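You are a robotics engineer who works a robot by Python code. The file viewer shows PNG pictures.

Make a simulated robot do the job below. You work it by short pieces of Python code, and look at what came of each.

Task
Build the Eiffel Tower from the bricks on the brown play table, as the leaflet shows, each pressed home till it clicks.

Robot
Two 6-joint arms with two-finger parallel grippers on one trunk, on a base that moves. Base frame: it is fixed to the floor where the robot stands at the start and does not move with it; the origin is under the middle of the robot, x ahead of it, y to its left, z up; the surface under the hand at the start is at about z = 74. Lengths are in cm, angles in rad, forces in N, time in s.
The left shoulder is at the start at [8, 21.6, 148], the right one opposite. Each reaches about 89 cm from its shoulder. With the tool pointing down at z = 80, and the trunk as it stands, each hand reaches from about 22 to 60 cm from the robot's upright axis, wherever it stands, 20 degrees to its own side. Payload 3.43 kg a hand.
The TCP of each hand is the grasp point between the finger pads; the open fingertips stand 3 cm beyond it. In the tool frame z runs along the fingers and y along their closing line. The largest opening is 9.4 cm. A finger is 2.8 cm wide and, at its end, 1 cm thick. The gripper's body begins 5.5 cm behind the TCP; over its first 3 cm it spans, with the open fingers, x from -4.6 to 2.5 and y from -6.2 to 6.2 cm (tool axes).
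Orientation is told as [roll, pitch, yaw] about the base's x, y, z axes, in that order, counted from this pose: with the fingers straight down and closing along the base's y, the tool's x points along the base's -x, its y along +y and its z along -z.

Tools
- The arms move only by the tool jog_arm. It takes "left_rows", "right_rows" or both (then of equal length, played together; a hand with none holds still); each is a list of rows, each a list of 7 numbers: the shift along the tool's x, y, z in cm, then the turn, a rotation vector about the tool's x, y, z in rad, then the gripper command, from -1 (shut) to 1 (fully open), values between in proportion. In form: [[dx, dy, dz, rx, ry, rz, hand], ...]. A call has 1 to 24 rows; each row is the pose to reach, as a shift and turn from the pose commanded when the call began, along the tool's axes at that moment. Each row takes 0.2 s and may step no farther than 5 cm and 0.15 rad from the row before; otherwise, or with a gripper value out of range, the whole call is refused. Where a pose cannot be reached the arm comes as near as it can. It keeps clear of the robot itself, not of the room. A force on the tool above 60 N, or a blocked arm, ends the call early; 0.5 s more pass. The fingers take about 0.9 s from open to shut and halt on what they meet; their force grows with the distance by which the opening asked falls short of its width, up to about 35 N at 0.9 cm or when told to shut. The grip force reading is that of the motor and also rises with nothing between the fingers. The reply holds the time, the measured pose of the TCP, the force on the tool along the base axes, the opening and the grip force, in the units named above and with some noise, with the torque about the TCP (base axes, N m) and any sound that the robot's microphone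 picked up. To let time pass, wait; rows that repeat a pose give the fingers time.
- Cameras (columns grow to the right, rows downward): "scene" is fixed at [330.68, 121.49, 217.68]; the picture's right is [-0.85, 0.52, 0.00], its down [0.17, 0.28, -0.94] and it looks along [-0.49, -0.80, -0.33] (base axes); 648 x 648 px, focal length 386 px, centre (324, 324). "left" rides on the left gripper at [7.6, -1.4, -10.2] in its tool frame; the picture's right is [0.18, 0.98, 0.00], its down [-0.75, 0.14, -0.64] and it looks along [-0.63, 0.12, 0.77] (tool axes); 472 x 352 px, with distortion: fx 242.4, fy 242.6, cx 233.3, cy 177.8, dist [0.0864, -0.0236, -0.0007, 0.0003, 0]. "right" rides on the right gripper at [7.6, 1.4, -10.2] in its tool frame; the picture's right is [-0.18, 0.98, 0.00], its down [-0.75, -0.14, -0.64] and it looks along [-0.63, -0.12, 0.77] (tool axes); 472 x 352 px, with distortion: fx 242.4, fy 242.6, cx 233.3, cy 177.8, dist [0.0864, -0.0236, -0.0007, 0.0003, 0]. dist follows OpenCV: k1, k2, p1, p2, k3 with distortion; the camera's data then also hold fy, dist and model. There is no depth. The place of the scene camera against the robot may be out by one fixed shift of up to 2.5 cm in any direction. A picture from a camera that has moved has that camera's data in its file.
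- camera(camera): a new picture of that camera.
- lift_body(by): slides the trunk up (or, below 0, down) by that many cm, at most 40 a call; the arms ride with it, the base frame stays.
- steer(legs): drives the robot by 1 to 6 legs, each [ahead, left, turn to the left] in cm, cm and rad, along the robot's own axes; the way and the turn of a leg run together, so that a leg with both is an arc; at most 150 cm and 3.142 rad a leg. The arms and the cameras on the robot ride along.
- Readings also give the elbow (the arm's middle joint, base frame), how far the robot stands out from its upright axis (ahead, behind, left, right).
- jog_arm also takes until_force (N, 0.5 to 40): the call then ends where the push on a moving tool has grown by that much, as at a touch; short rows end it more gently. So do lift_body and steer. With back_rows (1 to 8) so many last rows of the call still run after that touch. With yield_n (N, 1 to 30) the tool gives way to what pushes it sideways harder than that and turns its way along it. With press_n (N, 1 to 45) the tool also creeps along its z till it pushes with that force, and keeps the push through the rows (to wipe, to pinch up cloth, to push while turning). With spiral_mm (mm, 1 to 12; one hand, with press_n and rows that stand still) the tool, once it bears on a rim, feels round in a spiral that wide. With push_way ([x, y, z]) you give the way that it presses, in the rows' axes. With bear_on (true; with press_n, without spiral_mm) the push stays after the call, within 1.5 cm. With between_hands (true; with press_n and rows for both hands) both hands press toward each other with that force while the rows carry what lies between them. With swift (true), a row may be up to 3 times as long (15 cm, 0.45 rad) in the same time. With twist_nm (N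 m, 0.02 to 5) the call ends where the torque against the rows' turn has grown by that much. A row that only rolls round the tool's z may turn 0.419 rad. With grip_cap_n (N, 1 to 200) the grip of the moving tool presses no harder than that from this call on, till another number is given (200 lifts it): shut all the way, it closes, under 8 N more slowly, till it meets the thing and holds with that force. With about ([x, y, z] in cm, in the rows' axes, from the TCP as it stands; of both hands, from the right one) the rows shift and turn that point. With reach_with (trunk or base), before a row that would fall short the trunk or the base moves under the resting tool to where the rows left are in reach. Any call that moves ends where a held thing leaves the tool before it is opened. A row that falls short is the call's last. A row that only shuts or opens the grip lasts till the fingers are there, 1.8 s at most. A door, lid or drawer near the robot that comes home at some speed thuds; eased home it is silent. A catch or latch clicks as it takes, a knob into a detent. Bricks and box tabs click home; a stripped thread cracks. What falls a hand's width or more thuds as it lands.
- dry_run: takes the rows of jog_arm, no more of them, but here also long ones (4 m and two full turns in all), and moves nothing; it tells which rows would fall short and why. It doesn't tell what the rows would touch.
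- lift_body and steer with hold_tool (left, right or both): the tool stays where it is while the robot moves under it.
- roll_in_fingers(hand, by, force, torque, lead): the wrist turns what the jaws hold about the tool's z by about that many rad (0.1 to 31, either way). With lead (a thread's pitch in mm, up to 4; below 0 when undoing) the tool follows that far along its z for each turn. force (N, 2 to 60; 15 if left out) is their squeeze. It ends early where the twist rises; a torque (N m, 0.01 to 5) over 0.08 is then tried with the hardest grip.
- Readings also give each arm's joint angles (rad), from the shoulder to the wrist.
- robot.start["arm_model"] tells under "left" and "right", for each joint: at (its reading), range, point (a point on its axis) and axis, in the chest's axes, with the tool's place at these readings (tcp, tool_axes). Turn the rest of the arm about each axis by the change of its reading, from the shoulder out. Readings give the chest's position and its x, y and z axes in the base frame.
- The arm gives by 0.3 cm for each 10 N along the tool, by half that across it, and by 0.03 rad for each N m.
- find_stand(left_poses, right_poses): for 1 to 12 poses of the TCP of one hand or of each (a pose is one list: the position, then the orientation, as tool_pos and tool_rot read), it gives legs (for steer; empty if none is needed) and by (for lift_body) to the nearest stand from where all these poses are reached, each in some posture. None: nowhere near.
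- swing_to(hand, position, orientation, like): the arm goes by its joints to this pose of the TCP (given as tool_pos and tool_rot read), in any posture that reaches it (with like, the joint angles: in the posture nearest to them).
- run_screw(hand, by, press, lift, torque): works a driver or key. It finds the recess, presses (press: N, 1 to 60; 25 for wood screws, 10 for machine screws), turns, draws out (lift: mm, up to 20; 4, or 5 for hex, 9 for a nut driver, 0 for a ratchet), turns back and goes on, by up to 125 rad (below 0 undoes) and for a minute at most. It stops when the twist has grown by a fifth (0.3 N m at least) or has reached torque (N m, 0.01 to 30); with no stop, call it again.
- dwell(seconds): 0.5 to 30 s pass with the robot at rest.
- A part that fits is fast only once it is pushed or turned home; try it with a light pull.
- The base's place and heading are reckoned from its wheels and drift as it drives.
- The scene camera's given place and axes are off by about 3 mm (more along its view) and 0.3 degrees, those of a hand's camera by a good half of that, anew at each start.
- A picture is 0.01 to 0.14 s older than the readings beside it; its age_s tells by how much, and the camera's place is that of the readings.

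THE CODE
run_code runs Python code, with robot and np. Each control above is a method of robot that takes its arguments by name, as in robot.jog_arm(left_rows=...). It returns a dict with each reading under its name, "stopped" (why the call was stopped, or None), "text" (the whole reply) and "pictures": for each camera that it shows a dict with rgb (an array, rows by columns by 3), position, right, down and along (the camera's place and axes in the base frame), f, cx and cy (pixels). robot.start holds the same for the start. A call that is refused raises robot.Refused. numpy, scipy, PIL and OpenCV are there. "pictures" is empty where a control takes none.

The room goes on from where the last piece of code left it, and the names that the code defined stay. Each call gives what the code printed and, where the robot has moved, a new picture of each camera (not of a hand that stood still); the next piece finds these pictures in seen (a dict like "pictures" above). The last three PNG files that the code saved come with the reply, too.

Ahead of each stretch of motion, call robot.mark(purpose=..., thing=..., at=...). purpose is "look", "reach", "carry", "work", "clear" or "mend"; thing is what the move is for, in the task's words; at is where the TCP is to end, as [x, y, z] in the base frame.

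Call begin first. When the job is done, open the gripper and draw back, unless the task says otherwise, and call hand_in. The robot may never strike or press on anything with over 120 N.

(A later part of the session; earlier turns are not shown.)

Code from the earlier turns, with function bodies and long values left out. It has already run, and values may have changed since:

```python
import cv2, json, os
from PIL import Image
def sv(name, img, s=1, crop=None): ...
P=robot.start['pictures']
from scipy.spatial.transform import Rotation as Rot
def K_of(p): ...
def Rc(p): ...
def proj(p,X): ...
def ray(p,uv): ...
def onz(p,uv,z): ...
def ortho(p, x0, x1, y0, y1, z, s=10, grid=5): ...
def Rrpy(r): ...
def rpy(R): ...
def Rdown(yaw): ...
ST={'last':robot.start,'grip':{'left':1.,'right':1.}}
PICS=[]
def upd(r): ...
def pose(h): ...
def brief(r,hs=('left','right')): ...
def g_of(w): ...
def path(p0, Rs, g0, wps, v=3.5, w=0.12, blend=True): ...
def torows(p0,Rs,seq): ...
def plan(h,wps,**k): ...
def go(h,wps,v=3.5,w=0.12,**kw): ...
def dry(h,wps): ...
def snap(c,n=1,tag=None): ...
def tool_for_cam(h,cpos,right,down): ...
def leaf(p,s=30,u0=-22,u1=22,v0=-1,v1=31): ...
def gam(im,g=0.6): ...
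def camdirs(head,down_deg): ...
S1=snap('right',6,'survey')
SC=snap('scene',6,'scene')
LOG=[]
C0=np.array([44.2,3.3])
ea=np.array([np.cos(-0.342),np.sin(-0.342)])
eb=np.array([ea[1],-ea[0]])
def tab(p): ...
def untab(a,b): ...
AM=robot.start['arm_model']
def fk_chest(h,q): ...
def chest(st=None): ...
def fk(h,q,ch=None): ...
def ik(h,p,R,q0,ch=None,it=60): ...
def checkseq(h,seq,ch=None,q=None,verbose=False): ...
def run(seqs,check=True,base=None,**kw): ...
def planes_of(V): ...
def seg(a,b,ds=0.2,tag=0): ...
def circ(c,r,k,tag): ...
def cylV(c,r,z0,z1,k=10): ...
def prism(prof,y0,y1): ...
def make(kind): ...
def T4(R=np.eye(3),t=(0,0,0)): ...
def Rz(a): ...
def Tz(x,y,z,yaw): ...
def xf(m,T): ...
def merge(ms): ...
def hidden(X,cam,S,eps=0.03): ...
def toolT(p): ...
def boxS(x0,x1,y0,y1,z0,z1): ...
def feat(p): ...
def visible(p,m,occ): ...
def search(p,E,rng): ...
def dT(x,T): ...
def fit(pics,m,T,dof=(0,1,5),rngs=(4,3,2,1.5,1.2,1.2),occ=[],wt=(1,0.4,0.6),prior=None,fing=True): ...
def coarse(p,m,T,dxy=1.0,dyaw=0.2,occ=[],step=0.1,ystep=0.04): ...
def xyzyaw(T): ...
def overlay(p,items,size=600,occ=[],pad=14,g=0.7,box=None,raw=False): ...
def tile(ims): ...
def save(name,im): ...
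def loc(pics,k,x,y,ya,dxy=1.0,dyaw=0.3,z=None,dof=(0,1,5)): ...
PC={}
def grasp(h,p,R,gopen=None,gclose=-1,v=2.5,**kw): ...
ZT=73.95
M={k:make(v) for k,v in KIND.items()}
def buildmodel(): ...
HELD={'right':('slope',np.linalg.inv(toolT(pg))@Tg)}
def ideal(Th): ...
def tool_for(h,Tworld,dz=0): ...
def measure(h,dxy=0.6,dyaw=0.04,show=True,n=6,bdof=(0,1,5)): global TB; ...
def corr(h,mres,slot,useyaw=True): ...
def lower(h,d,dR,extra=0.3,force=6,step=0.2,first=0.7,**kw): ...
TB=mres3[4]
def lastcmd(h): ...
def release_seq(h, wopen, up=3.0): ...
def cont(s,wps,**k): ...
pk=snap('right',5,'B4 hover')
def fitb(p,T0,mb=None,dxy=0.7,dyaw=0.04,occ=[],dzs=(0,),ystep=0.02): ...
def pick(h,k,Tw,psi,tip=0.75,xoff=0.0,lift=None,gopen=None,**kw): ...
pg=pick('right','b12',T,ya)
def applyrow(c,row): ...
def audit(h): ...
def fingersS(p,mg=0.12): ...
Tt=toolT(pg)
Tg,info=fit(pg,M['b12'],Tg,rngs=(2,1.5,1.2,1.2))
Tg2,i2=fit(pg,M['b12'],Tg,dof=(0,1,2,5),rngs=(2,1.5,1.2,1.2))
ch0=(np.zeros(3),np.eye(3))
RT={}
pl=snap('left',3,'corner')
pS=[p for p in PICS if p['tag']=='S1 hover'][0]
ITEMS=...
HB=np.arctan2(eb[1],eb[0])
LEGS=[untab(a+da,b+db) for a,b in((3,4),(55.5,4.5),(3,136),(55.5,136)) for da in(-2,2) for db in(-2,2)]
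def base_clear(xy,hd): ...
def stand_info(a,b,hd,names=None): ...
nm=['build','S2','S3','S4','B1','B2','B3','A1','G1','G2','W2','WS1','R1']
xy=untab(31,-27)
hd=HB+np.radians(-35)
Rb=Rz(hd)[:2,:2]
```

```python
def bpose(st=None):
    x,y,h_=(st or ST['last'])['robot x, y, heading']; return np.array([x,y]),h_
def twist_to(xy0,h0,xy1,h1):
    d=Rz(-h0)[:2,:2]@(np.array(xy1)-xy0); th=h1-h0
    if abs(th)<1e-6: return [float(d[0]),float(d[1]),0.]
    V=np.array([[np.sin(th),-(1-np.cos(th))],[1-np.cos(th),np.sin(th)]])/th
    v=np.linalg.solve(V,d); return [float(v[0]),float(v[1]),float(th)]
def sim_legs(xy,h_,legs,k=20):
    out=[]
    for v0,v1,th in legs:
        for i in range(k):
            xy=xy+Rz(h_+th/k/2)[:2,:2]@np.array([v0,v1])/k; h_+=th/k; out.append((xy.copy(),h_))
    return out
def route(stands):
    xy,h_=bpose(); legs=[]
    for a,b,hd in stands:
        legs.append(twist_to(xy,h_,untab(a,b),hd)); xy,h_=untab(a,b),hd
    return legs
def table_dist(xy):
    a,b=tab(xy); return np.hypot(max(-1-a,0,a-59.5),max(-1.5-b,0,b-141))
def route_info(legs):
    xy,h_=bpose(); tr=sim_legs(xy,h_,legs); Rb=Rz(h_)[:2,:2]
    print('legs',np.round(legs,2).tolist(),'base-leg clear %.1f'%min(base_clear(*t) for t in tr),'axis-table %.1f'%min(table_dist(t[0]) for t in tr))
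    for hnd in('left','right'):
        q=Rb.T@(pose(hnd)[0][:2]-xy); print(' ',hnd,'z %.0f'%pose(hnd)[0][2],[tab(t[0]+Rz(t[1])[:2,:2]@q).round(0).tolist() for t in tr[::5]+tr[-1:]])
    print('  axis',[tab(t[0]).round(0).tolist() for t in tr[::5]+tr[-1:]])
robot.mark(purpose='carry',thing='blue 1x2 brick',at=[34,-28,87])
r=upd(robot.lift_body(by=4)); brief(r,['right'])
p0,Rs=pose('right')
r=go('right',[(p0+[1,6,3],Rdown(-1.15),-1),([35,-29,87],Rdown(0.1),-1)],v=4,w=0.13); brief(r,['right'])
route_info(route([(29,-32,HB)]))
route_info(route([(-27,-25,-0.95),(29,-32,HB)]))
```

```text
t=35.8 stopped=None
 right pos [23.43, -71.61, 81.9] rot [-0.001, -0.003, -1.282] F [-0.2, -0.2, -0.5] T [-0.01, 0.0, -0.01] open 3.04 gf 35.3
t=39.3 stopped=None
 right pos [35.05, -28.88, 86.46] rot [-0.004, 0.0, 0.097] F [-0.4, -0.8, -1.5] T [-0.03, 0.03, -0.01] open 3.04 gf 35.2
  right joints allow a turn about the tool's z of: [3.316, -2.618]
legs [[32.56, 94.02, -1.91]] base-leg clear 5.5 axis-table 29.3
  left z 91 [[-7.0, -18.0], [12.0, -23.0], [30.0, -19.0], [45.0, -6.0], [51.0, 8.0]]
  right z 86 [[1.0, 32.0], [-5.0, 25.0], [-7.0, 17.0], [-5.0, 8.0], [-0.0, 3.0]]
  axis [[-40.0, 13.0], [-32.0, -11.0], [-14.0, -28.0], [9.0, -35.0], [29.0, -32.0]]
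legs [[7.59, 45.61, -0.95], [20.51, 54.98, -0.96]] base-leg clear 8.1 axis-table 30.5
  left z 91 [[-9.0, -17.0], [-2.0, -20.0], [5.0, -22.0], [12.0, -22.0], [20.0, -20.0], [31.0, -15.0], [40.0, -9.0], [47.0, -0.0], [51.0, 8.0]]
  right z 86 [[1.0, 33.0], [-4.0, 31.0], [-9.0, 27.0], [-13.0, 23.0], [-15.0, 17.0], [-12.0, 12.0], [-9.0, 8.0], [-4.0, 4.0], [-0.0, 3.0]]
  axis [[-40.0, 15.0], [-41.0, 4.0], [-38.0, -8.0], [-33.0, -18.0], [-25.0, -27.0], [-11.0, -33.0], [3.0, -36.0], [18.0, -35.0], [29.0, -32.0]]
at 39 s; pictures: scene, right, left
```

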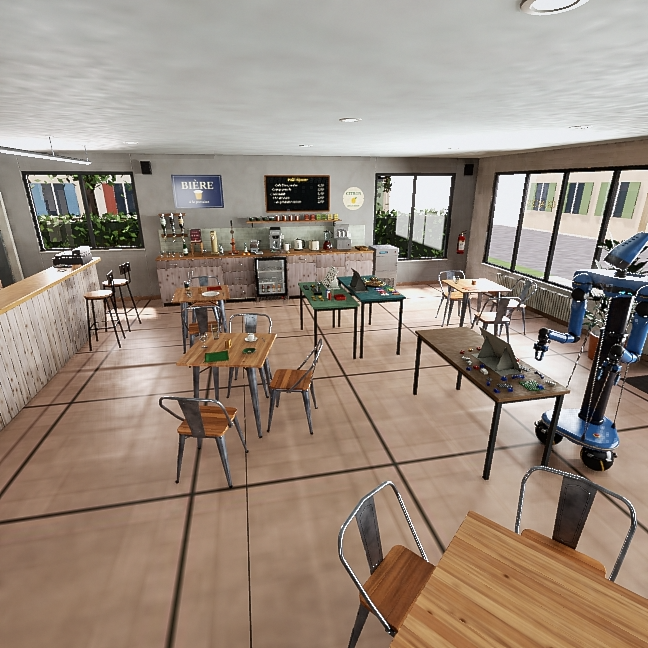

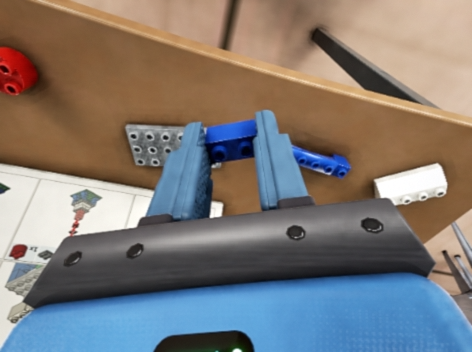

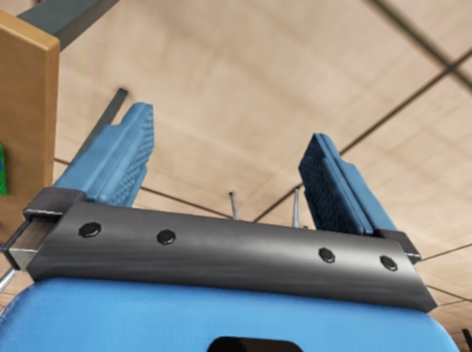

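```python
legs=route([(-29,-27,-0.95),(29,-32,HB)]); route_info(legs)
def drawroute(im,legs,x1,y1,s):
    for xy,h_ in sim_legs(*bpose(),legs)[::4]:
        cv2.circle(im,(int((y1-xy[1])*s),int((x1-xy[0])*s)),int(36*s),(255,0,0),1)
    return im
pl=snap('left',1); sc=snap('scene',2)
save('a.png',tile([drawroute(ortho(q,-60,200,-60,130,z,3,20),legs,200,130,3) for q,z in((pl,0),(P['left'],0),(sc,3.5))]))
```

```text
legs [[5.25, 47.39, -0.95], [23.31, 55.86, -0.96]] base-leg clear 8.9 axis-table 30.5
  left z 91 [[-9.0, -17.0], [-3.0, -21.0], [4.0, -23.0], [11.0, -23.0], [18.0, -22.0], [29.0, -17.0], [39.0, -10.0], [47.0, -1.0], [51.0, 8.0]]
  right z 86 [[1.0, 33.0], [-5.0, 30.0], [-11.0, 26.0], [-15.0, 21.0], [-17.0, 16.0], [-14.0, 11.0], [-9.0, 7.0], [-4.0, 4.0], [-0.0, 3.0]]
  axis [[-41.0, 15.0], [-41.0, 3.0], [-39.0, -8.0], [-35.0, -19.0], [-26.0, -29.0], [-12.0, -34.0], [2.0, -37.0], [17.0, -36.0], [29.0, -32.0]]
at 39 s; pictures: a.png
```

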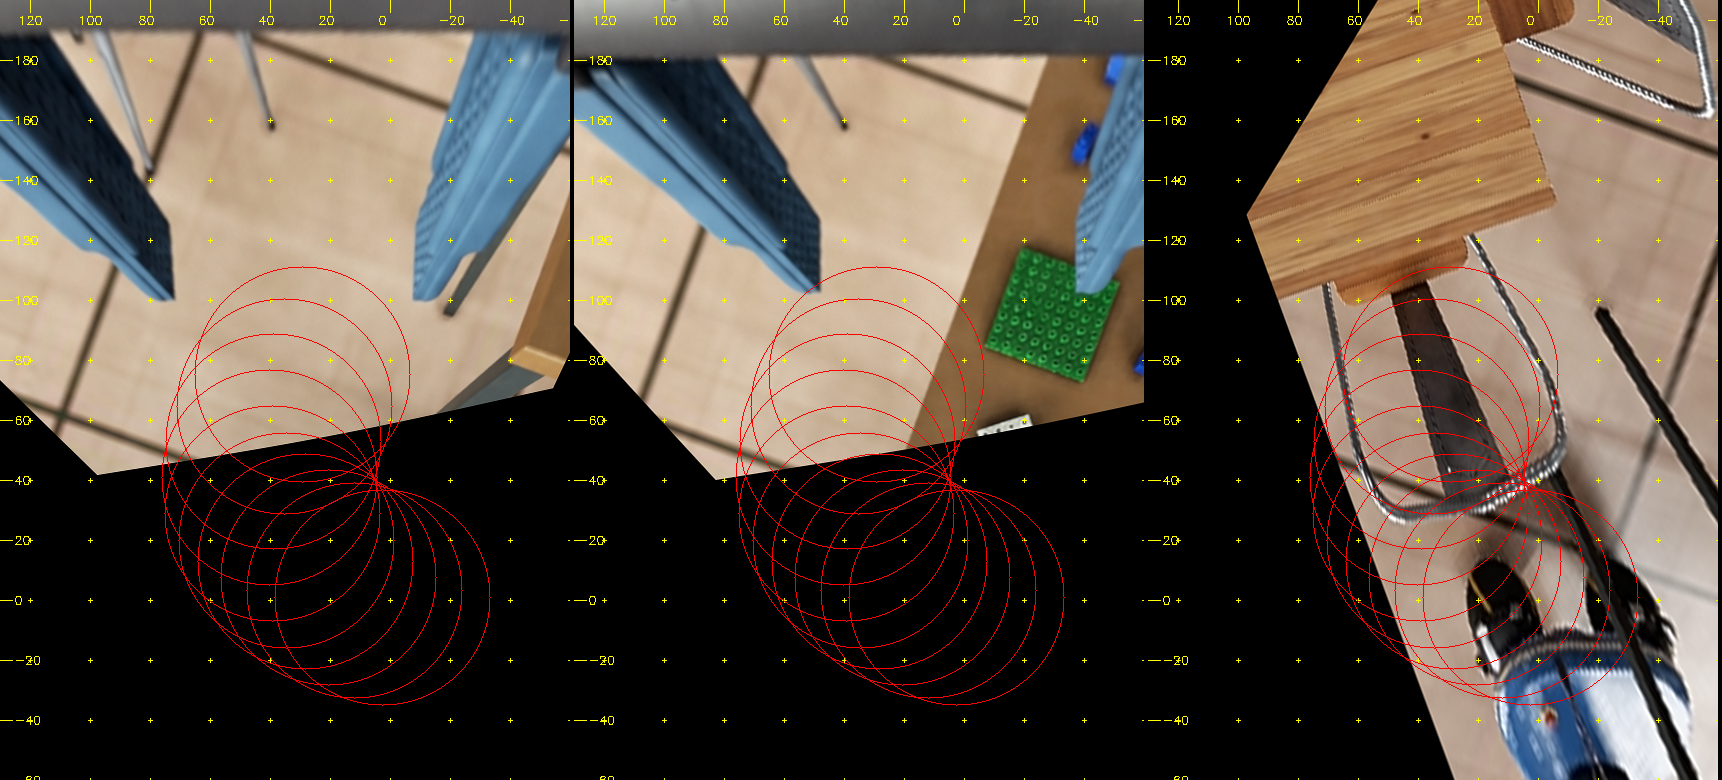

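```python
tg=untab(55,8.8)
robot.mark(purpose='reach',thing='blue slope brick',at=[tg[0],tg[1],77.7])
r=upd(robot.steer(legs=legs)); brief(r); print(r['robot x, y, heading'],tab(r['robot x, y, heading'][:2]),r['chest position'],r['stands out'])
pl=snap('left',5,'E1 left'); prr=snap('right',5,'E1 right')
save('a.png',ortho(pl,50,105,-60,0,75,16,5))
save('b.png',ortho(prr,25,85,-50,10,75,12,5))
```

```text
t=45.8 stopped=None
 left pos [89.42, -22.23, 91.15] rot [0.003, -0.15, -1.895] F [-0.5, -0.8, 0.4] T [0.02, -0.02, -0.01] open 9.42 gf 0.0
 right pos [42.8, -0.99, 86.63] rot [-0.004, 0.002, -1.799] F [0.1, -0.2, -0.3] T [0.04, 0.0, -0.02] open 3.04 gf 35.1
  cut short: leg 2
[81.81, 23.29, -1.901] [ 28.72776223 -31.44563368] [81.48, 22.84, 135.8] [43.8, 37.2, 33.7, 33.9]
at 46 s; pictures: scene, right, left, a.png, b.png
```

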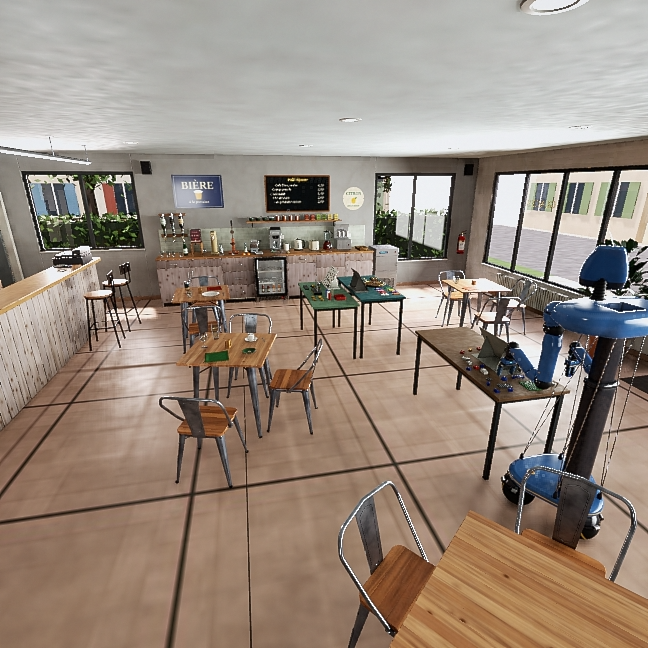

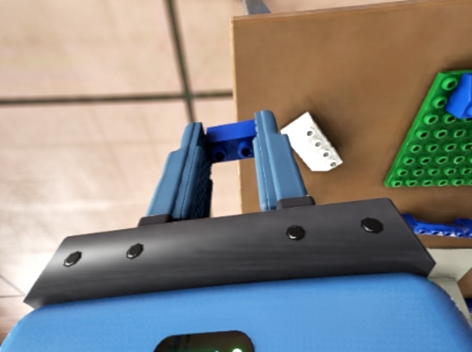

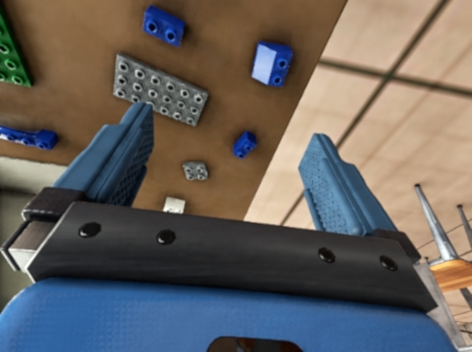

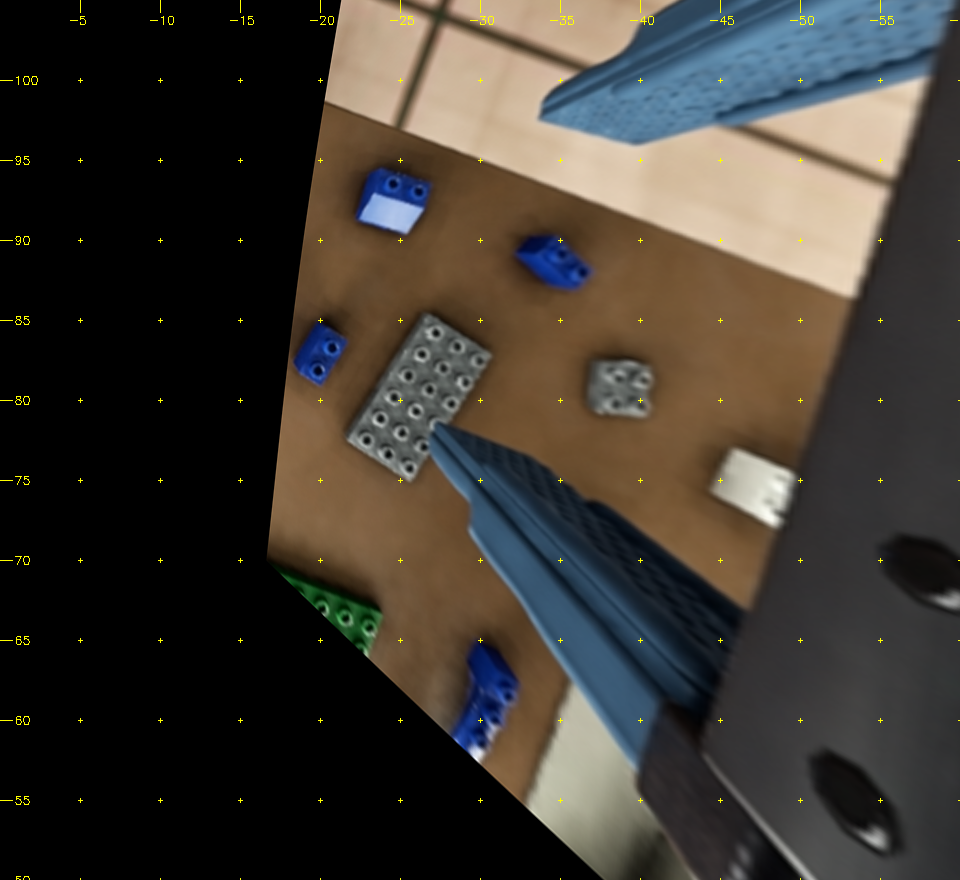

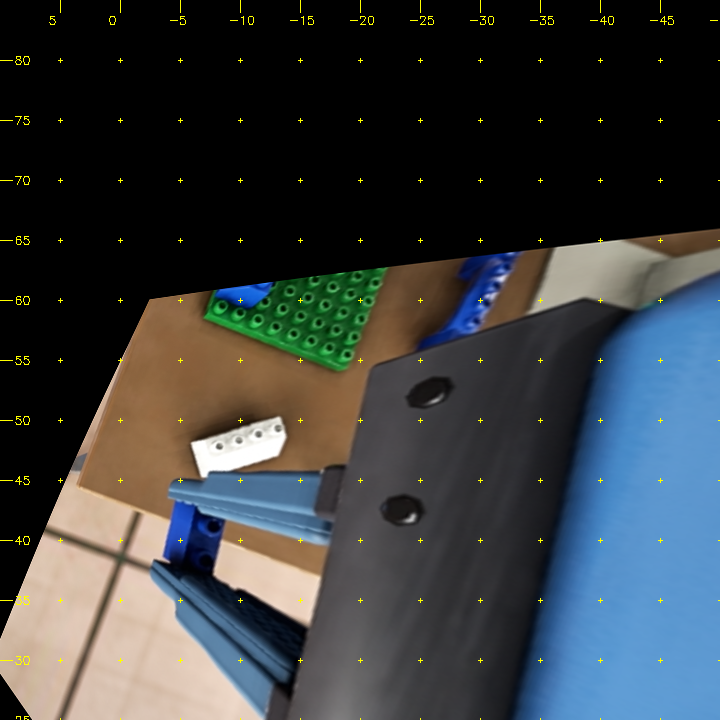

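```python
print(r['text'][:400]); print({k:v for k,v in r.items() if k not in robot.start})
Tq,info=fitb(prr,TB,dxy=1.2,dyaw=0.04); print('build',xyzyaw(Tq).round(3),info); TBn=Tq
ims=[]
for nm,k,x,y,ya in (('S3','slope',92.3,-24.3,2.8),('B1','b12',83,-19.7,-1.95+np.pi),('B2','b12',88.7,-34,-0.7),('G2','p36',80.2,-26,1.05),('P22','p22',81,-38.6,0)):
    T,info=loc(pl,k,x,y,ya,1.0,0.4); PC[nm]=(k,T); print(nm,xyzyaw(T).round(3),tab(T[:3,3]).round(1),info); ims.append(overlay(pl,[(M[k],T)],340))
save('a.png',tile(ims))
ims=[overlay(prr,[(buildmodel(),Tq)],400)]
for nm,k,p_,x,y,ya in (('WS1','ws',prr,47.3,-9.3,3.4),('S2','slope',P['left'],72,-32.5,3.0),('A2','arch',P['left'],61,-28,-0.47),('A1','arch',P['right'],43,-21.5,1.07)):
    T,info=loc(p_,k,x,y,ya,1.0,0.4); PC[nm]=(k,T); print(nm,xyzyaw(T).round(3),tab(T[:3,3]).round(1),info); ims.append(overlay(p_,[(M[k],T)],340))
save('b.png',tile(ims))
ims=[]
for nm,k,x,y,ya in (('S4','slope',80.7,-58.4,3.5),('W2','b24',74.3,-48.4,1.05),('R1','b22',73.7,-56.7,-0.1),('WS2','ws',67.3,-72.3,3.6),('R2','b22',59.2,-82.5,0.3)):
    T,info=loc(S1,k,x,y,ya,1.2,0.4); PC[nm]=(k,T); print(nm,xyzyaw(T).round(3),tab(T[:3,3]).round(1),info); ims.append(overlay(S1,[(M[k],T)],340))
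save('c.png',tile(ims))
```

```text
clock: 45.8
left_tool_pos: [89.42, -22.23, 91.15]
left_tool_rot: [0.003, -0.15, -1.895]
left_force: [-0.5, -0.8, 0.4]
left_torque: [0.02, -0.02, -0.01]
left_opening: 9.42
left_gripper_force: 0.0
left_joint angles: [0.017, -0.117, 0.0, 2.187, 0.0, -1.922, -0.017]
left_elbow: [99.39, 9.04, 99.47]
right_tool_pos: [42.8, -0.99, 86.63]
right_tool_rot: [-0.004, 0.002, -1.799]
right_force: [0.1, -0.2, -0
{'cut short': 'leg 2'}
build [ 62.7   -15.676  74.085   1.2  ] {'rms': 0.38, 'n': 609, 'w': 211.0, 'sd': array([0.034, 0.051, 0.059, 0.002])}
S3 [ 92.431 -24.496  73.95    2.841] [54.8 10. ] {'rms': 0.31, 'n': 148, 'w': 77.0, 'sd': array([0.014, 0.017, 0.013])}
B1 [ 83.028 -19.981  73.95    1.022] [44.4  8.9] {'rms': 0.34, 'n': 119, 'w': 54.0, 'sd': array([0.017, 0.014, 0.017])}
B2 [ 88.69  -34.57   73.95   -0.766] [54.6 20.8] {'rms': 0.41, 'n': 119, 'w': 47.0, 'sd': array([0.028, 0.04 , 0.024])}
G2 [ 79.971 -26.393  73.95    0.995] [43.7 16. ] {'rms': 0.4, 'n': 519, 'w': 174.0, 'sd': array([0.013, 0.012, 0.004])}
P22 [ 8.0505e+01 -3.9381e+01  7.3950e+01 -7.7000e-02] [48.5 28. ] {'rms': 0.41, 'n': 171, 'w': 62.0, 'sd': array([0.029, 0.04 , 0.027])}
WS1 [47.727 -9.962 73.95  -2.847] [ 7.8 11.3] {'rms': 0.4, 'n': 173, 'w': 61.0, 'sd': array([0.016, 0.03 , 0.006])}
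S2 [ 72.742 -32.359  73.95    2.875] [38.8 24. ] {'rms': 0.29, 'n': 76, 'w': 26.0, 'sd': array([0.051, 0.065, 0.062])}
A2 [ 60.936 -28.394  73.95   -0.502] [26.4 24.2] {'rms': 0.32, 'n': 268, 'w': 113.0, 'sd': array([0.028, 0.021, 0.005])}
A1 [ 42.879 -21.66   73.95    1.137] [ 7.1 24. ] {'rms': 0.42, 'n': 228, 'w': 77.0, 'sd': array([0.024, 0.028, 0.005])}
S4 [ 80.935 -58.606  73.95   -2.733] [55.4 46. ] {'rms': 0.29, 'n': 148, 'w': 81.0, 'sd': array([0.038, 0.034, 0.032])}
W2 [ 74.743 -48.554  73.95    1.107] [46.2 38.6] {'rms': 0.37, 'n': 323, 'w': 116.0, 'sd': array([0.024, 0.024, 0.01 ])}
R1 [ 74.165 -56.897  73.95   -0.202] [48.4 46.7] {'rms': 0.36, 'n': 188, 'w': 81.0, 'sd': array([0.032, 0.028, 0.023])}
WS2 [ 67.185 -72.392  73.95   -2.699] [47.  63.6] {'rms': 0.4, 'n': 256, 'w': 100.0, 'sd': array([0.025, 0.03 , 0.011])}
R2 [ 59.518 -82.871  73.95    0.342] [43.3 76. ] {'rms': 0.38, 'n': 178, 'w': 62.0, 'sd': array([0.025, 0.035, 0.019])}
at 46 s; pictures: a.png, b.png, c.png
```

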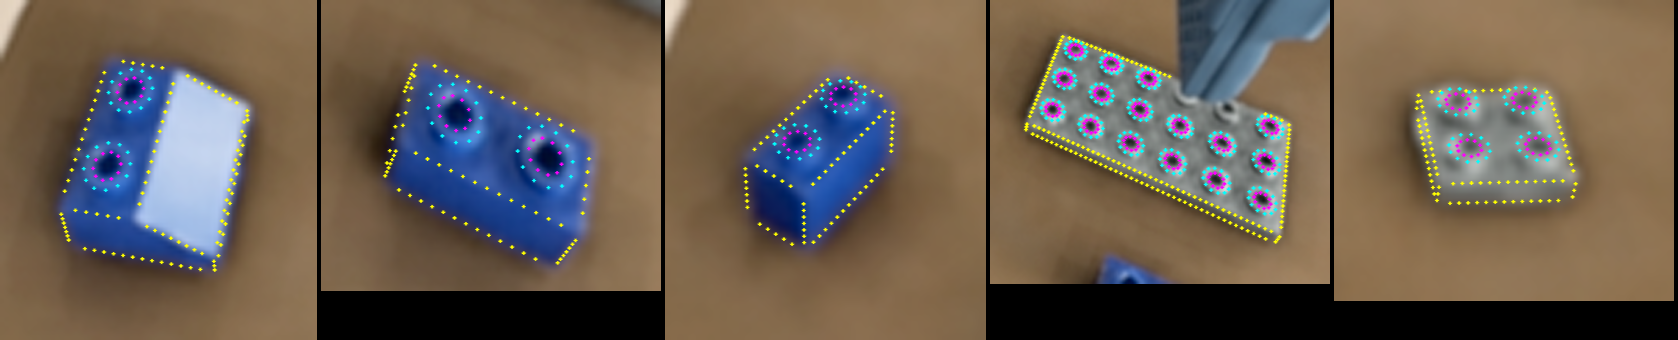

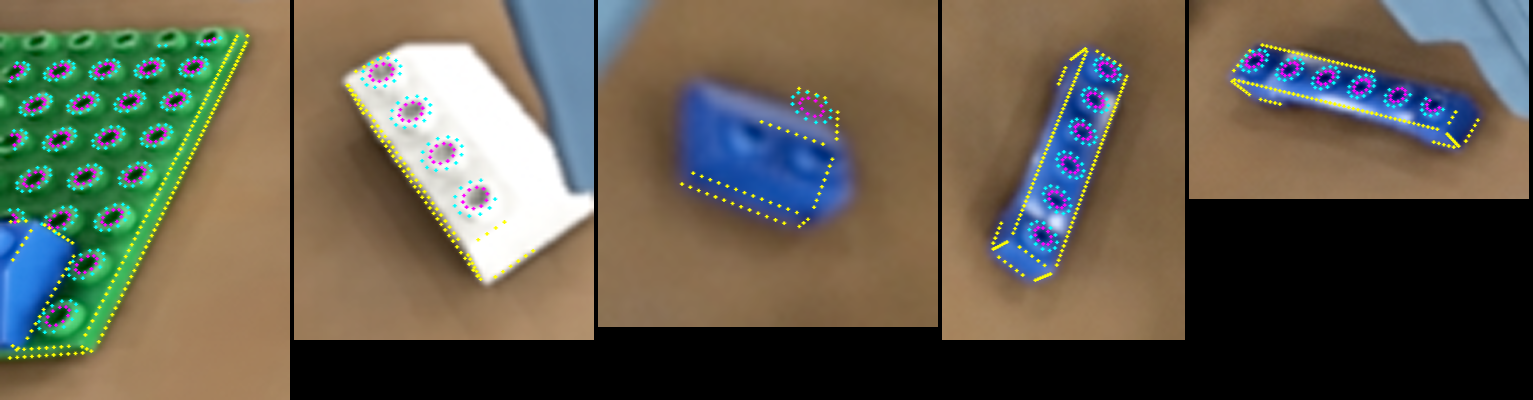

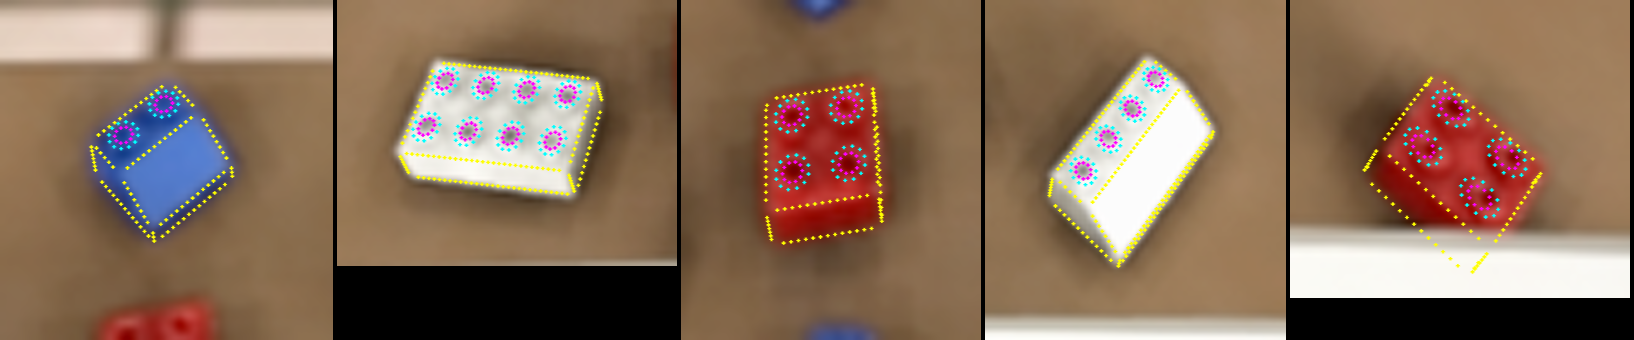

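```python
def redrift(Tnew,Told,skip=()):
    global C0,ea,eb,LEGS,HB,TB
    a=xyzyaw(Tnew); b=xyzyaw(Told); D=Tz(a[0],a[1],0,a[3])@np.linalg.inv(Tz(b[0],b[1],0,b[3]))
    for k in PC:
        if k not in skip: PC[k]=(PC[k][0],D@PC[k][1])
    C0=D[:2,:2]@C0+D[:2,3]; ea=D[:2,:2]@ea; eb=D[:2,:2]@eb; LEGS=[D[:2,:2]@L+D[:2,3] for L in LEGS]; HB=np.arctan2(eb[1],eb[0])
    TB=Tz(a[0],a[1],ZT,a[3]); return D
T,info=loc(P['left'],'slope',72,-32.3,-0.2,1.0,0.4); PC['S2']=('slope',T); print('S2',xyzyaw(T).round(3),info)
save('b.png',overlay(P['left'],[(M['slope'],T)],340))
PC['A1']=('arch',Tz(42.9-0.4,-21.6+0.1,ZT,1.137))
redrift(TBn,Tz(63.572,-15.089,ZT,1.208),skip=('S3','B1','B2','G2','P22','WS1'))
def curyaw(h):
    # unwrapped heading of a tool that points down
    q=ST['last'][h+'_joint angles']; az=bpose()[1]+(q[0] if h=='left' else -q[0]); y=ST['last'][h+'_tool_rot'][2]
    e_=az-q[6]; return y+2*np.pi*np.round((e_-y)/(2*np.pi))
def azim(h,p):
    xy,h_=bpose(); q=Rz(-h_)[:2,:2]@(np.array(p)[:2]-xy)-[8,21.6 if h=='left' else -21.6]
    return h_+np.arctan2(q[1],q[0])
def yawsfor(h,p,psi,sym=2*np.pi):
    az=azim(h,p); c=psi+sym*np.arange(-12,13); c=c[np.abs(az-c)<2.92]
    return sorted(c,key=lambda v:abs(v-curyaw(h)))
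def arcseq(p0,R_0,y0,g0,p1,y1,g1,zc=None,via=(),v=4.2,w=0.135,R_1=None,up0=None):
    p0=np.array(p0,float);p1=np.array(p1,float); zc=max(p0[2],p1[2]) if zc is None else zc
    pts=[p0]
    if zc>p0[2]+0.3: pts.append(np.r_[p0[:2],zc])
    pts+=[np.array(q,float) if len(q)==3 else np.r_[q,zc] for q in via]
    if zc>p1[2]+0.3: pts.append(np.r_[p1[:2],zc])
    pts.append(p1); Q=[pts[0]]
    for a,b,c in zip(pts[:-2],pts[1:-1],pts[2:]):
        la,lc=np.linalg.norm(b-a),np.linalg.norm(c-b); ra=min(la*0.5,7); rc=min(lc*0.5,7)
        u,w_=b+(a-b)/la*ra,b+(c-b)/lc*rc
        Q+=[(1-t)**2*u+2*t*(1-t)*b+t*t*w_ for t in np.linspace(0,1,7)]
    Q.append(p1); Q=np.array(Q)
    D=[Q[0]]
    for a,b in zip(Q[:-1],Q[1:]):
        k=int(np.ceil(np.linalg.norm(b-a)/2)); D+=[a+(b-a)*(i+1)/k for i in range(k)]
    Q=np.array(D); dq=np.diff(Q,axis=0)
    hs=np.r_[0,np.cumsum(np.linalg.norm(dq[:,:2],axis=1)+0.02*np.abs(dq[:,2]))]; f=hs/hs[-1]
    t0=Rot.from_matrix(Rdown(y0).T@R_0).as_rotvec(); t1=np.zeros(3) if R_1 is None else Rot.from_matrix(Rdown(y1).T@R_1).as_rotvec()
    wps=[(q,Rdown(y0+(y1-y0)*u)@Rot.from_rotvec(t0*(1-u)+t1*u).as_matrix(),g0+(g1-g0)*min(1,u*1.5)) for q,u in zip(Q[1:],f[1:])]
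    return path(p0,R_0,g0,wps,v=v,w=w)
def arc(h,p1,y1,g1=None,**k):
    p0,Rs=pose(h); g0=ST['grip'][h]
    return arcseq(p0,Rs,curyaw(h),g0,p1,y1,g0 if g1 is None else g1,**k)
def reach(h,nm,psi,wopen,thing,hz=5,tip=0.75,dxy=0.9,dyaw=0.25,**k):
    kind,T=PC[nm]; p=np.r_[T[:2,3],ZT+3+tip+hz]
    sq=arc(h,p,psi,g_of(wopen),**k); print('rows',len(sq),checkseq(h,sq)[:2])
    robot.mark(purpose='reach',thing=thing,at=(p-[0,0,hz]).tolist())
    r=run({h:sq}); brief(r,[h]); return look(h,nm,dxy,dyaw)
def look(h,nm,dxy=0.9,dyaw=0.25):
    kind,T=PC[nm]; pk=snap(h,5,nm+' hover'); x,y,z,ya=xyzyaw(T)
    T,info=loc(pk,kind,x,y,ya,dxy,dyaw); print(nm,xyzyaw(T).round(3),info,'moved',(xyzyaw(T)-[x,y,z,ya]).round(2)); PC[nm]=(kind,T)
    save('a.png',overlay(pk,[(M[kind],T)],450,raw=True)); return pk
print(curyaw('left'),yawsfor('left',PC['S3'][1][:3,3],xyzyaw(PC['S3'][1])[3]))
psi=yawsfor('left',PC['S3'][1][:3,3],xyzyaw(PC['S3'][1])[3])[0]
p=np.r_[PC['S3'][1][:2,3],82.7]
sq=plan('left',[(p+[-1,1,3.5],Rrpy([0,-0.05,-2.7]),g_of(6.5)),(p,Rdown(psi),g_of(5.4))],w=0.135); print(checkseq('left',sq))
robot.mark(purpose='reach',thing='blue slope brick',at=(p-[0,0,5]).tolist())
r=run({'left':sq}); brief(r,['left']); pk=look('left','S3')
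```

```text
S2 [ 72.771 -32.651  73.95   -0.168] {'rms': 0.32, 'n': 111, 'w': 52.0, 'sd': array([0.037, 0.056, 0.045])}
-1.895 [np.float64(-3.442479194340998)]
(np.float64(9.271897319754195e-05), array([1.75, 1.04, 0.39, 2.82, 0.09, 1.34]), array([ 1.18437237e-01, -5.01403657e-02,  0.00000000e+00,  1.85581166e+00,
       -7.38478635e-04, -1.80533439e+00, -1.66466615e+00]))
t=48.9 stopped=None
 left pos [92.42, -24.49, 82.58] rot [-0.001, -0.003, 2.842] F [0.0, 1.0, -0.3] T [0.02, -0.01, 0.01] open 5.39 gf 0.1
  left joints allow a turn about the tool's z of: [1.222, -4.538]
S3 [ 92.473 -24.326  73.95    2.84 ] {'rms': 0.4, 'n': 142, 'w': 61.0, 'sd': array([0.013, 0.014, 0.011])} moved [ 0.04  0.17  0.   -0.  ]
at 49 s; pictures: scene, left, b.png, a.png
```

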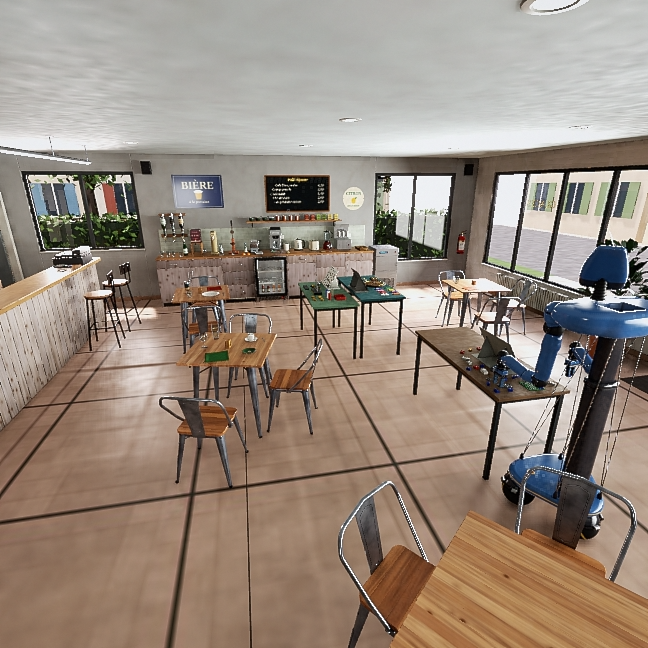

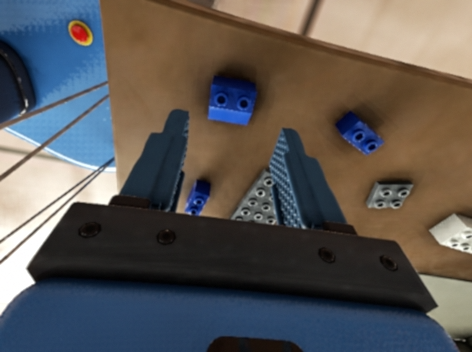

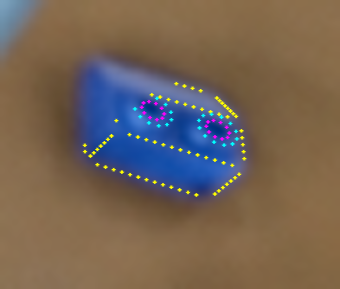

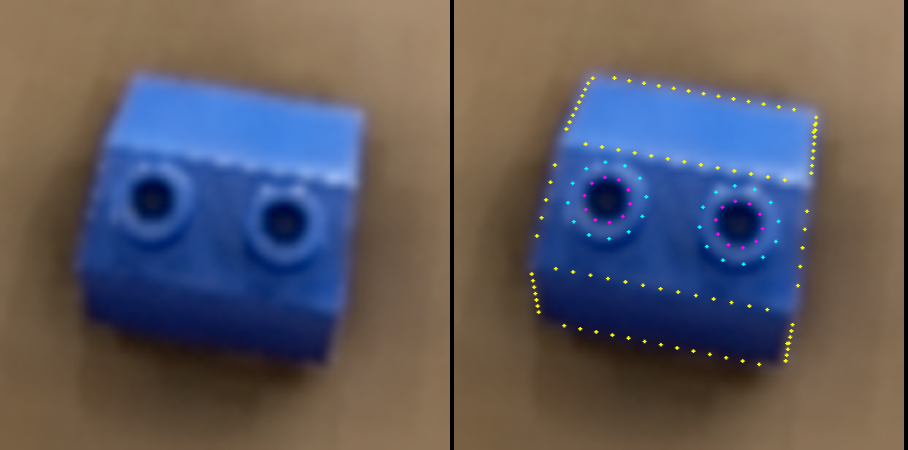

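```python
pg=pick('left','slope',PC['S3'][1],xyzyaw(PC['S3'][1])[3])
def carry(h,slot,thing,hov=0.85,zc=None,psi=None,**k):
    hp,hR=tool_for(h,TB@slot,hov); y1=yawsfor(h,hp,rpy(hR)[2])[0] if psi is None else psi
    sq=arc(h,hp,y1,zc=zc,**k); sq+=[sq[-1]]; print('rows',len(sq),checkseq(h,sq)[:2],'yaw',curyaw(h),y1)
    robot.mark(purpose='carry',thing=thing,at=(hp-[0,0,hov]).tolist())
    r=run({h:sq}); brief(r,[h]); return r
def measure(h,dxy=0.6,dyaw=0.04,n=6,hdof=(0,1,5),name='a.png'):
    p=snap(h,n,'hover'); Tt=toolT(p); k,Th=HELD[h]; mb=buildmodel()
    Tw=Tt@Th; Tw,ih=fit(p,M[k],Tw,dof=hdof,rngs=(2,1.5,1.2,1.2))
    Tb4,ib4=fitb(p,TB,mb,dxy,dyaw,occ=xf(M[k],Tw)['S'])
    Th2=np.linalg.inv(Tt)@Tw
    print('held',Th2[:3,3].round(3),'turn',Rot.from_matrix(Th2[:3,:3]@ideal(Th2)[:3,:3].T).as_rotvec().round(3),ih)
    print('build',xyzyaw(Tb4).round(3),ib4)
    print('held in build',xyzyaw(np.linalg.inv(Tb4)@Tw).round(3),'tool tilt',rpy(Tt[:3,:3])[:2].round(4))
    save(name,overlay(p,[(mb,Tb4),(M[k],Tw)],750,raw=True))
    return p,Tt,Tw,Tb4,Tb4
slot=Tz(4.8,-3.2,0.64,0)
r=carry('left',slot,'blue slope brick',zc=84)
mres=measure('left',0.7,0.04)
```

```text
t=50.8 stopped=None
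 left pos [92.36, -24.39, 77.75] rot [0.0, -0.001, 2.835] F [0.2, -0.3, 0.2] T [0.03, 0.0, -0.02] open 3.04 gf 34.8
  left_mean force: [-0.21, -0.04, -0.19]
  right_mean force: [0.0, -0.04, 0.11]
  left joints allow a turn about the tool's z of: [1.222, -4.538]
in hand [[-1.0, 0.005, -0.001, -0.068], [0.005, 1.0, -0.002, 0.051], [0.001, -0.002, -1.0, 3.765]] {'rms': 0.4, 'n': 111, 'w': 43.0, 'sd': array([0.014, 0.02 , 0.014])} 
 z free [-0.012  0.033  3.648] {'rms': 0.35, 'n': 111, 'w': 46.0, 'sd': array([0.05 , 0.019, 0.088, 0.014])}
rows 62 (np.float64(62.16030236938756), array([1.21, 1.08, 0.65, 2.86, 0.16, 0.  ])) yaw 2.835 -5.083627277808521
Traceback (most recent call last):
  File "code31", line 19, in <module>
    r=carry('left',slot,'blue slope brick',zc=84)
  File "code31", line 7, in carry
    r=run({h:sq}); brief(r,[h]); return r
  File "code12", line 12, in run
    if 'every row is in reach' not in t: raise RuntimeError(t)
                                         ^^^^^^^^^^^^^^^^^^^^^
RuntimeError: left hand would fall short: row 13, 14, 15, 16, 17, 18, 19, 20, 21 (row 13: joint 6 at its end (1 is at the shoulder); short by 0.3 cm and 0.105 rad; another posture of the arm reaches the last pose; with reach_with the robot looks for a place from which the rows are in reach)
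at 51 s; pictures: scene, left, b.png
```

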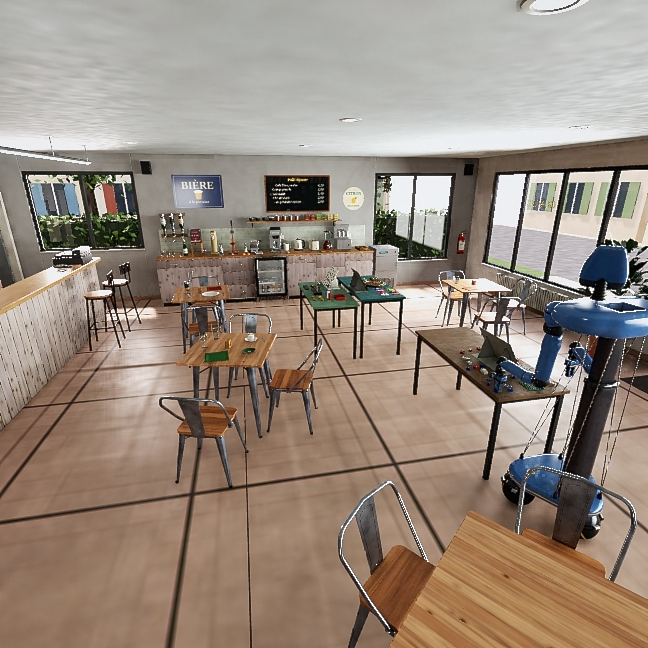

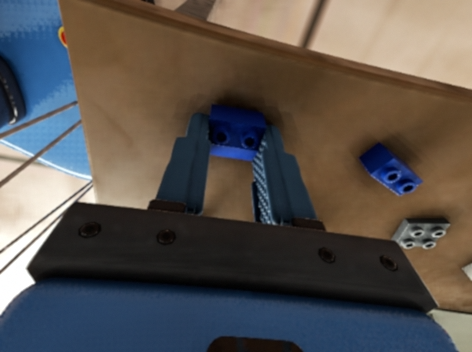

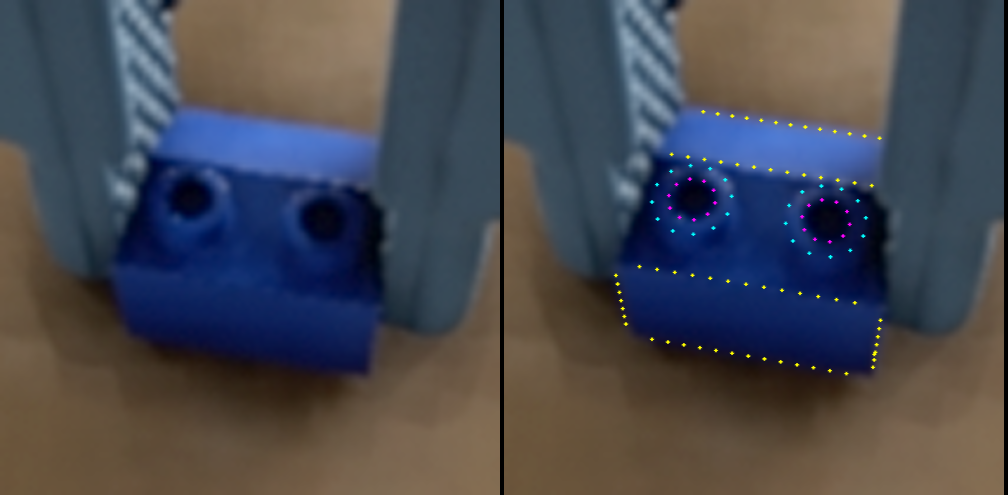

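```python
def curyaw(h):
    q=ST['last'][h+'_joint angles']; sg=1 if h=='left' else -1; y=ST['last'][h+'_tool_rot'][2]
    e_=bpose()[1]+sg*(q[0]+q[6]); return y+2*np.pi*np.round((e_-y)/(2*np.pi))
r=carry('left',slot,'blue slope brick',zc=84)
mres=measure('left',0.7,0.04)
```

```text
rows 16 (np.float64(0.000528739589670382), array([1.21, 1.08, 0.65, 2.86, 0.16, 0.48])) yaw -3.4481853071795863 -5.083627277808521
t=54.5 stopped=None
 left pos [67.58, -12.43, 79.2] rot [-0.003, 0.002, 1.202] F [-0.3, -0.1, -0.1] T [-0.02, -0.03, 0.03] open 3.04 gf 35.2
  left joints allow a turn about the tool's z of: [0.349, -5.411]
held [-0.057  0.056  3.765] turn [-0.002  0.001 -0.012] {'rms': 0.41, 'n': 111, 'w': 44.0, 'sd': array([0.021, 0.013, 0.014])}
build [ 63.085 -15.639  73.938   1.199] {'rms': 0.35, 'n': 872, 'w': 287.0, 'sd': array([0.006, 0.007, 0.014, 0.001])}
held in build [ 4.527 -3.181  1.529  0.015] tool tilt [-0.006   0.0064]
at 54 s; pictures: scene, left, a.png
```

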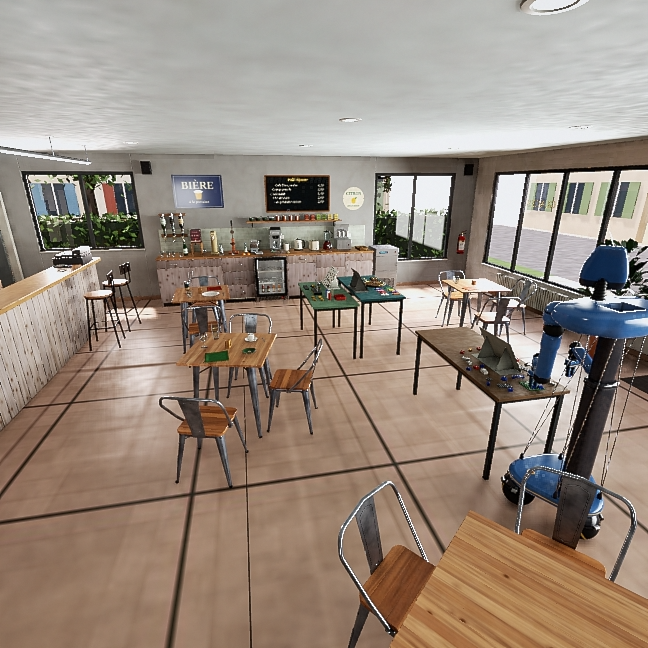

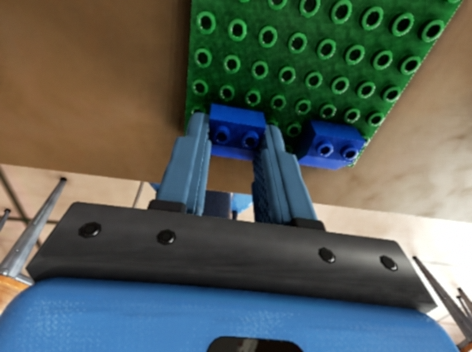

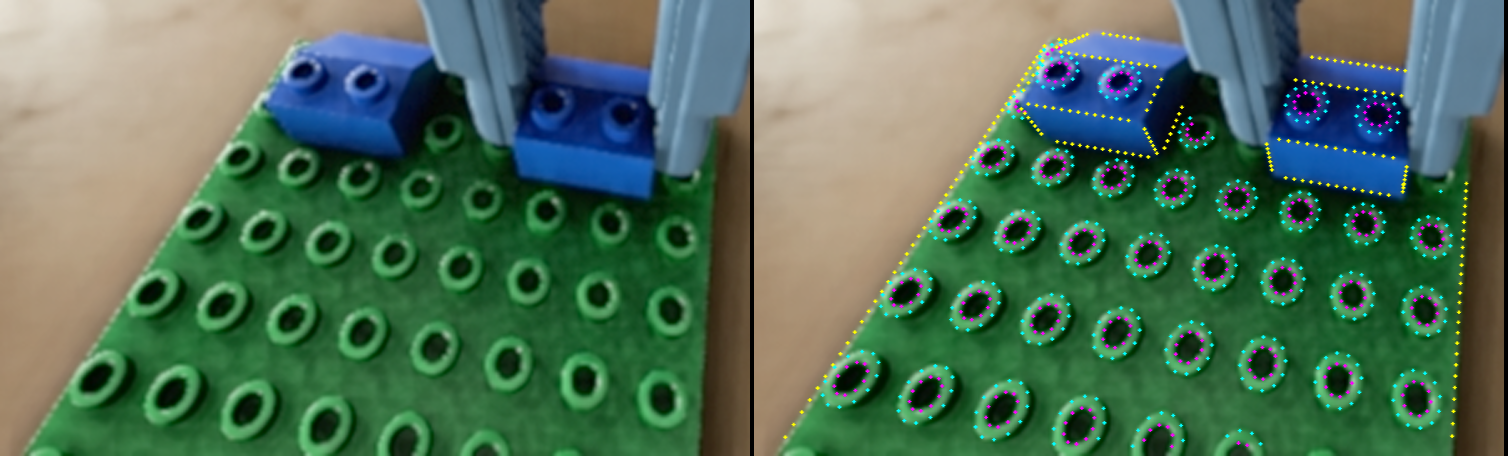

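```python
def press(h,mres,slot,thing,force=18,deep=0.8,rotmin=0.007,step=0.15,pre=0.55,bias=(0,0)):
    d,dR=corr(h,mres,slot); p0,Rs=pose(h); g=ST['grip'][h]
    # tilt from the readings and the picture's pose alike
    rv=Rot.from_matrix(dR).as_rotvec(); Rr=Rot.from_matrix(mres[1][:3,:3]@Rs.T).as_rotvec(); rv[:2]+=0.5*Rr[:2]
    rv=np.where(np.abs(rv)<rotmin,0,rv); dR=Rot.from_rotvec(rv).as_matrix()
    off=Rs@HELD[h][1][:3,3]; d=d+off-dR@off; d[:2]+=bias; H_=-d[2]; R1=dR@Rs
    z0=max(H_-pre,-0.03); zs=[z0*0.5,z0] if z0>0.1 else [z0,z0]
    if z0>1.2: zs=[z0*0.15,z0*.55,z0]
    while zs[-1]<H_+deep-1e-6: zs.append(min(zs[-1]+step,H_+deep))
    print('shift',d.round(3),'turn',rv.round(4))
    robot.mark(purpose='work',thing=thing,at=(p0+d).tolist())
    r=run({h:[(p0+[d[0],d[1],-z_],R1,g) for z_ in zs]},until_force=force); brief(r,[h]); print('seat',(p0+d).round(2)); return r
r=press('left',mres,slot,'blue slope brick')
TB=mres[3]; mres=measure('left',0.3,0.02)
```

```text
shift [ 0.117  0.247 -0.889] turn [0. 0. 0.]
t=57.2 stopped=stopped in row 11 (left hand): the force on the tool changed by as much as was asked; the commanded pose now lies on the row's line, as far along as the tool got
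 left pos [67.62, -12.25, 78.39] rot [-0.003, 0.002, 1.202] F [-0.1, -1.5, 0.3] T [0.02, -0.05, 0.0] open 3.04 gf 35.1
  left joints allow a turn about the tool's z of: [0.349, -5.411]
  heard: click
  stopped in row 11 (left hand): the force on the tool changed by as much as was asked; the commanded pose now lies on the row's line, as far along as the tool got
seat [ 67.7  -12.18  78.31]
held [-0.062  0.053  3.765] turn [-0.002  0.001 -0.008] {'rms': 0.38, 'n': 111, 'w': 47.0, 'sd': array([0.02 , 0.013, 0.013])}
build [ 63.039 -15.444  73.975   1.203] {'rms': 0.35, 'n': 845, 'w': 283.0, 'sd': array([0.006, 0.006, 0.013, 0.001])}
held in build [ 4.803 -3.184  0.629  0.007] tool tilt [-0.0046  0.0057]
at 57 s; pictures: scene, left, a.png
```

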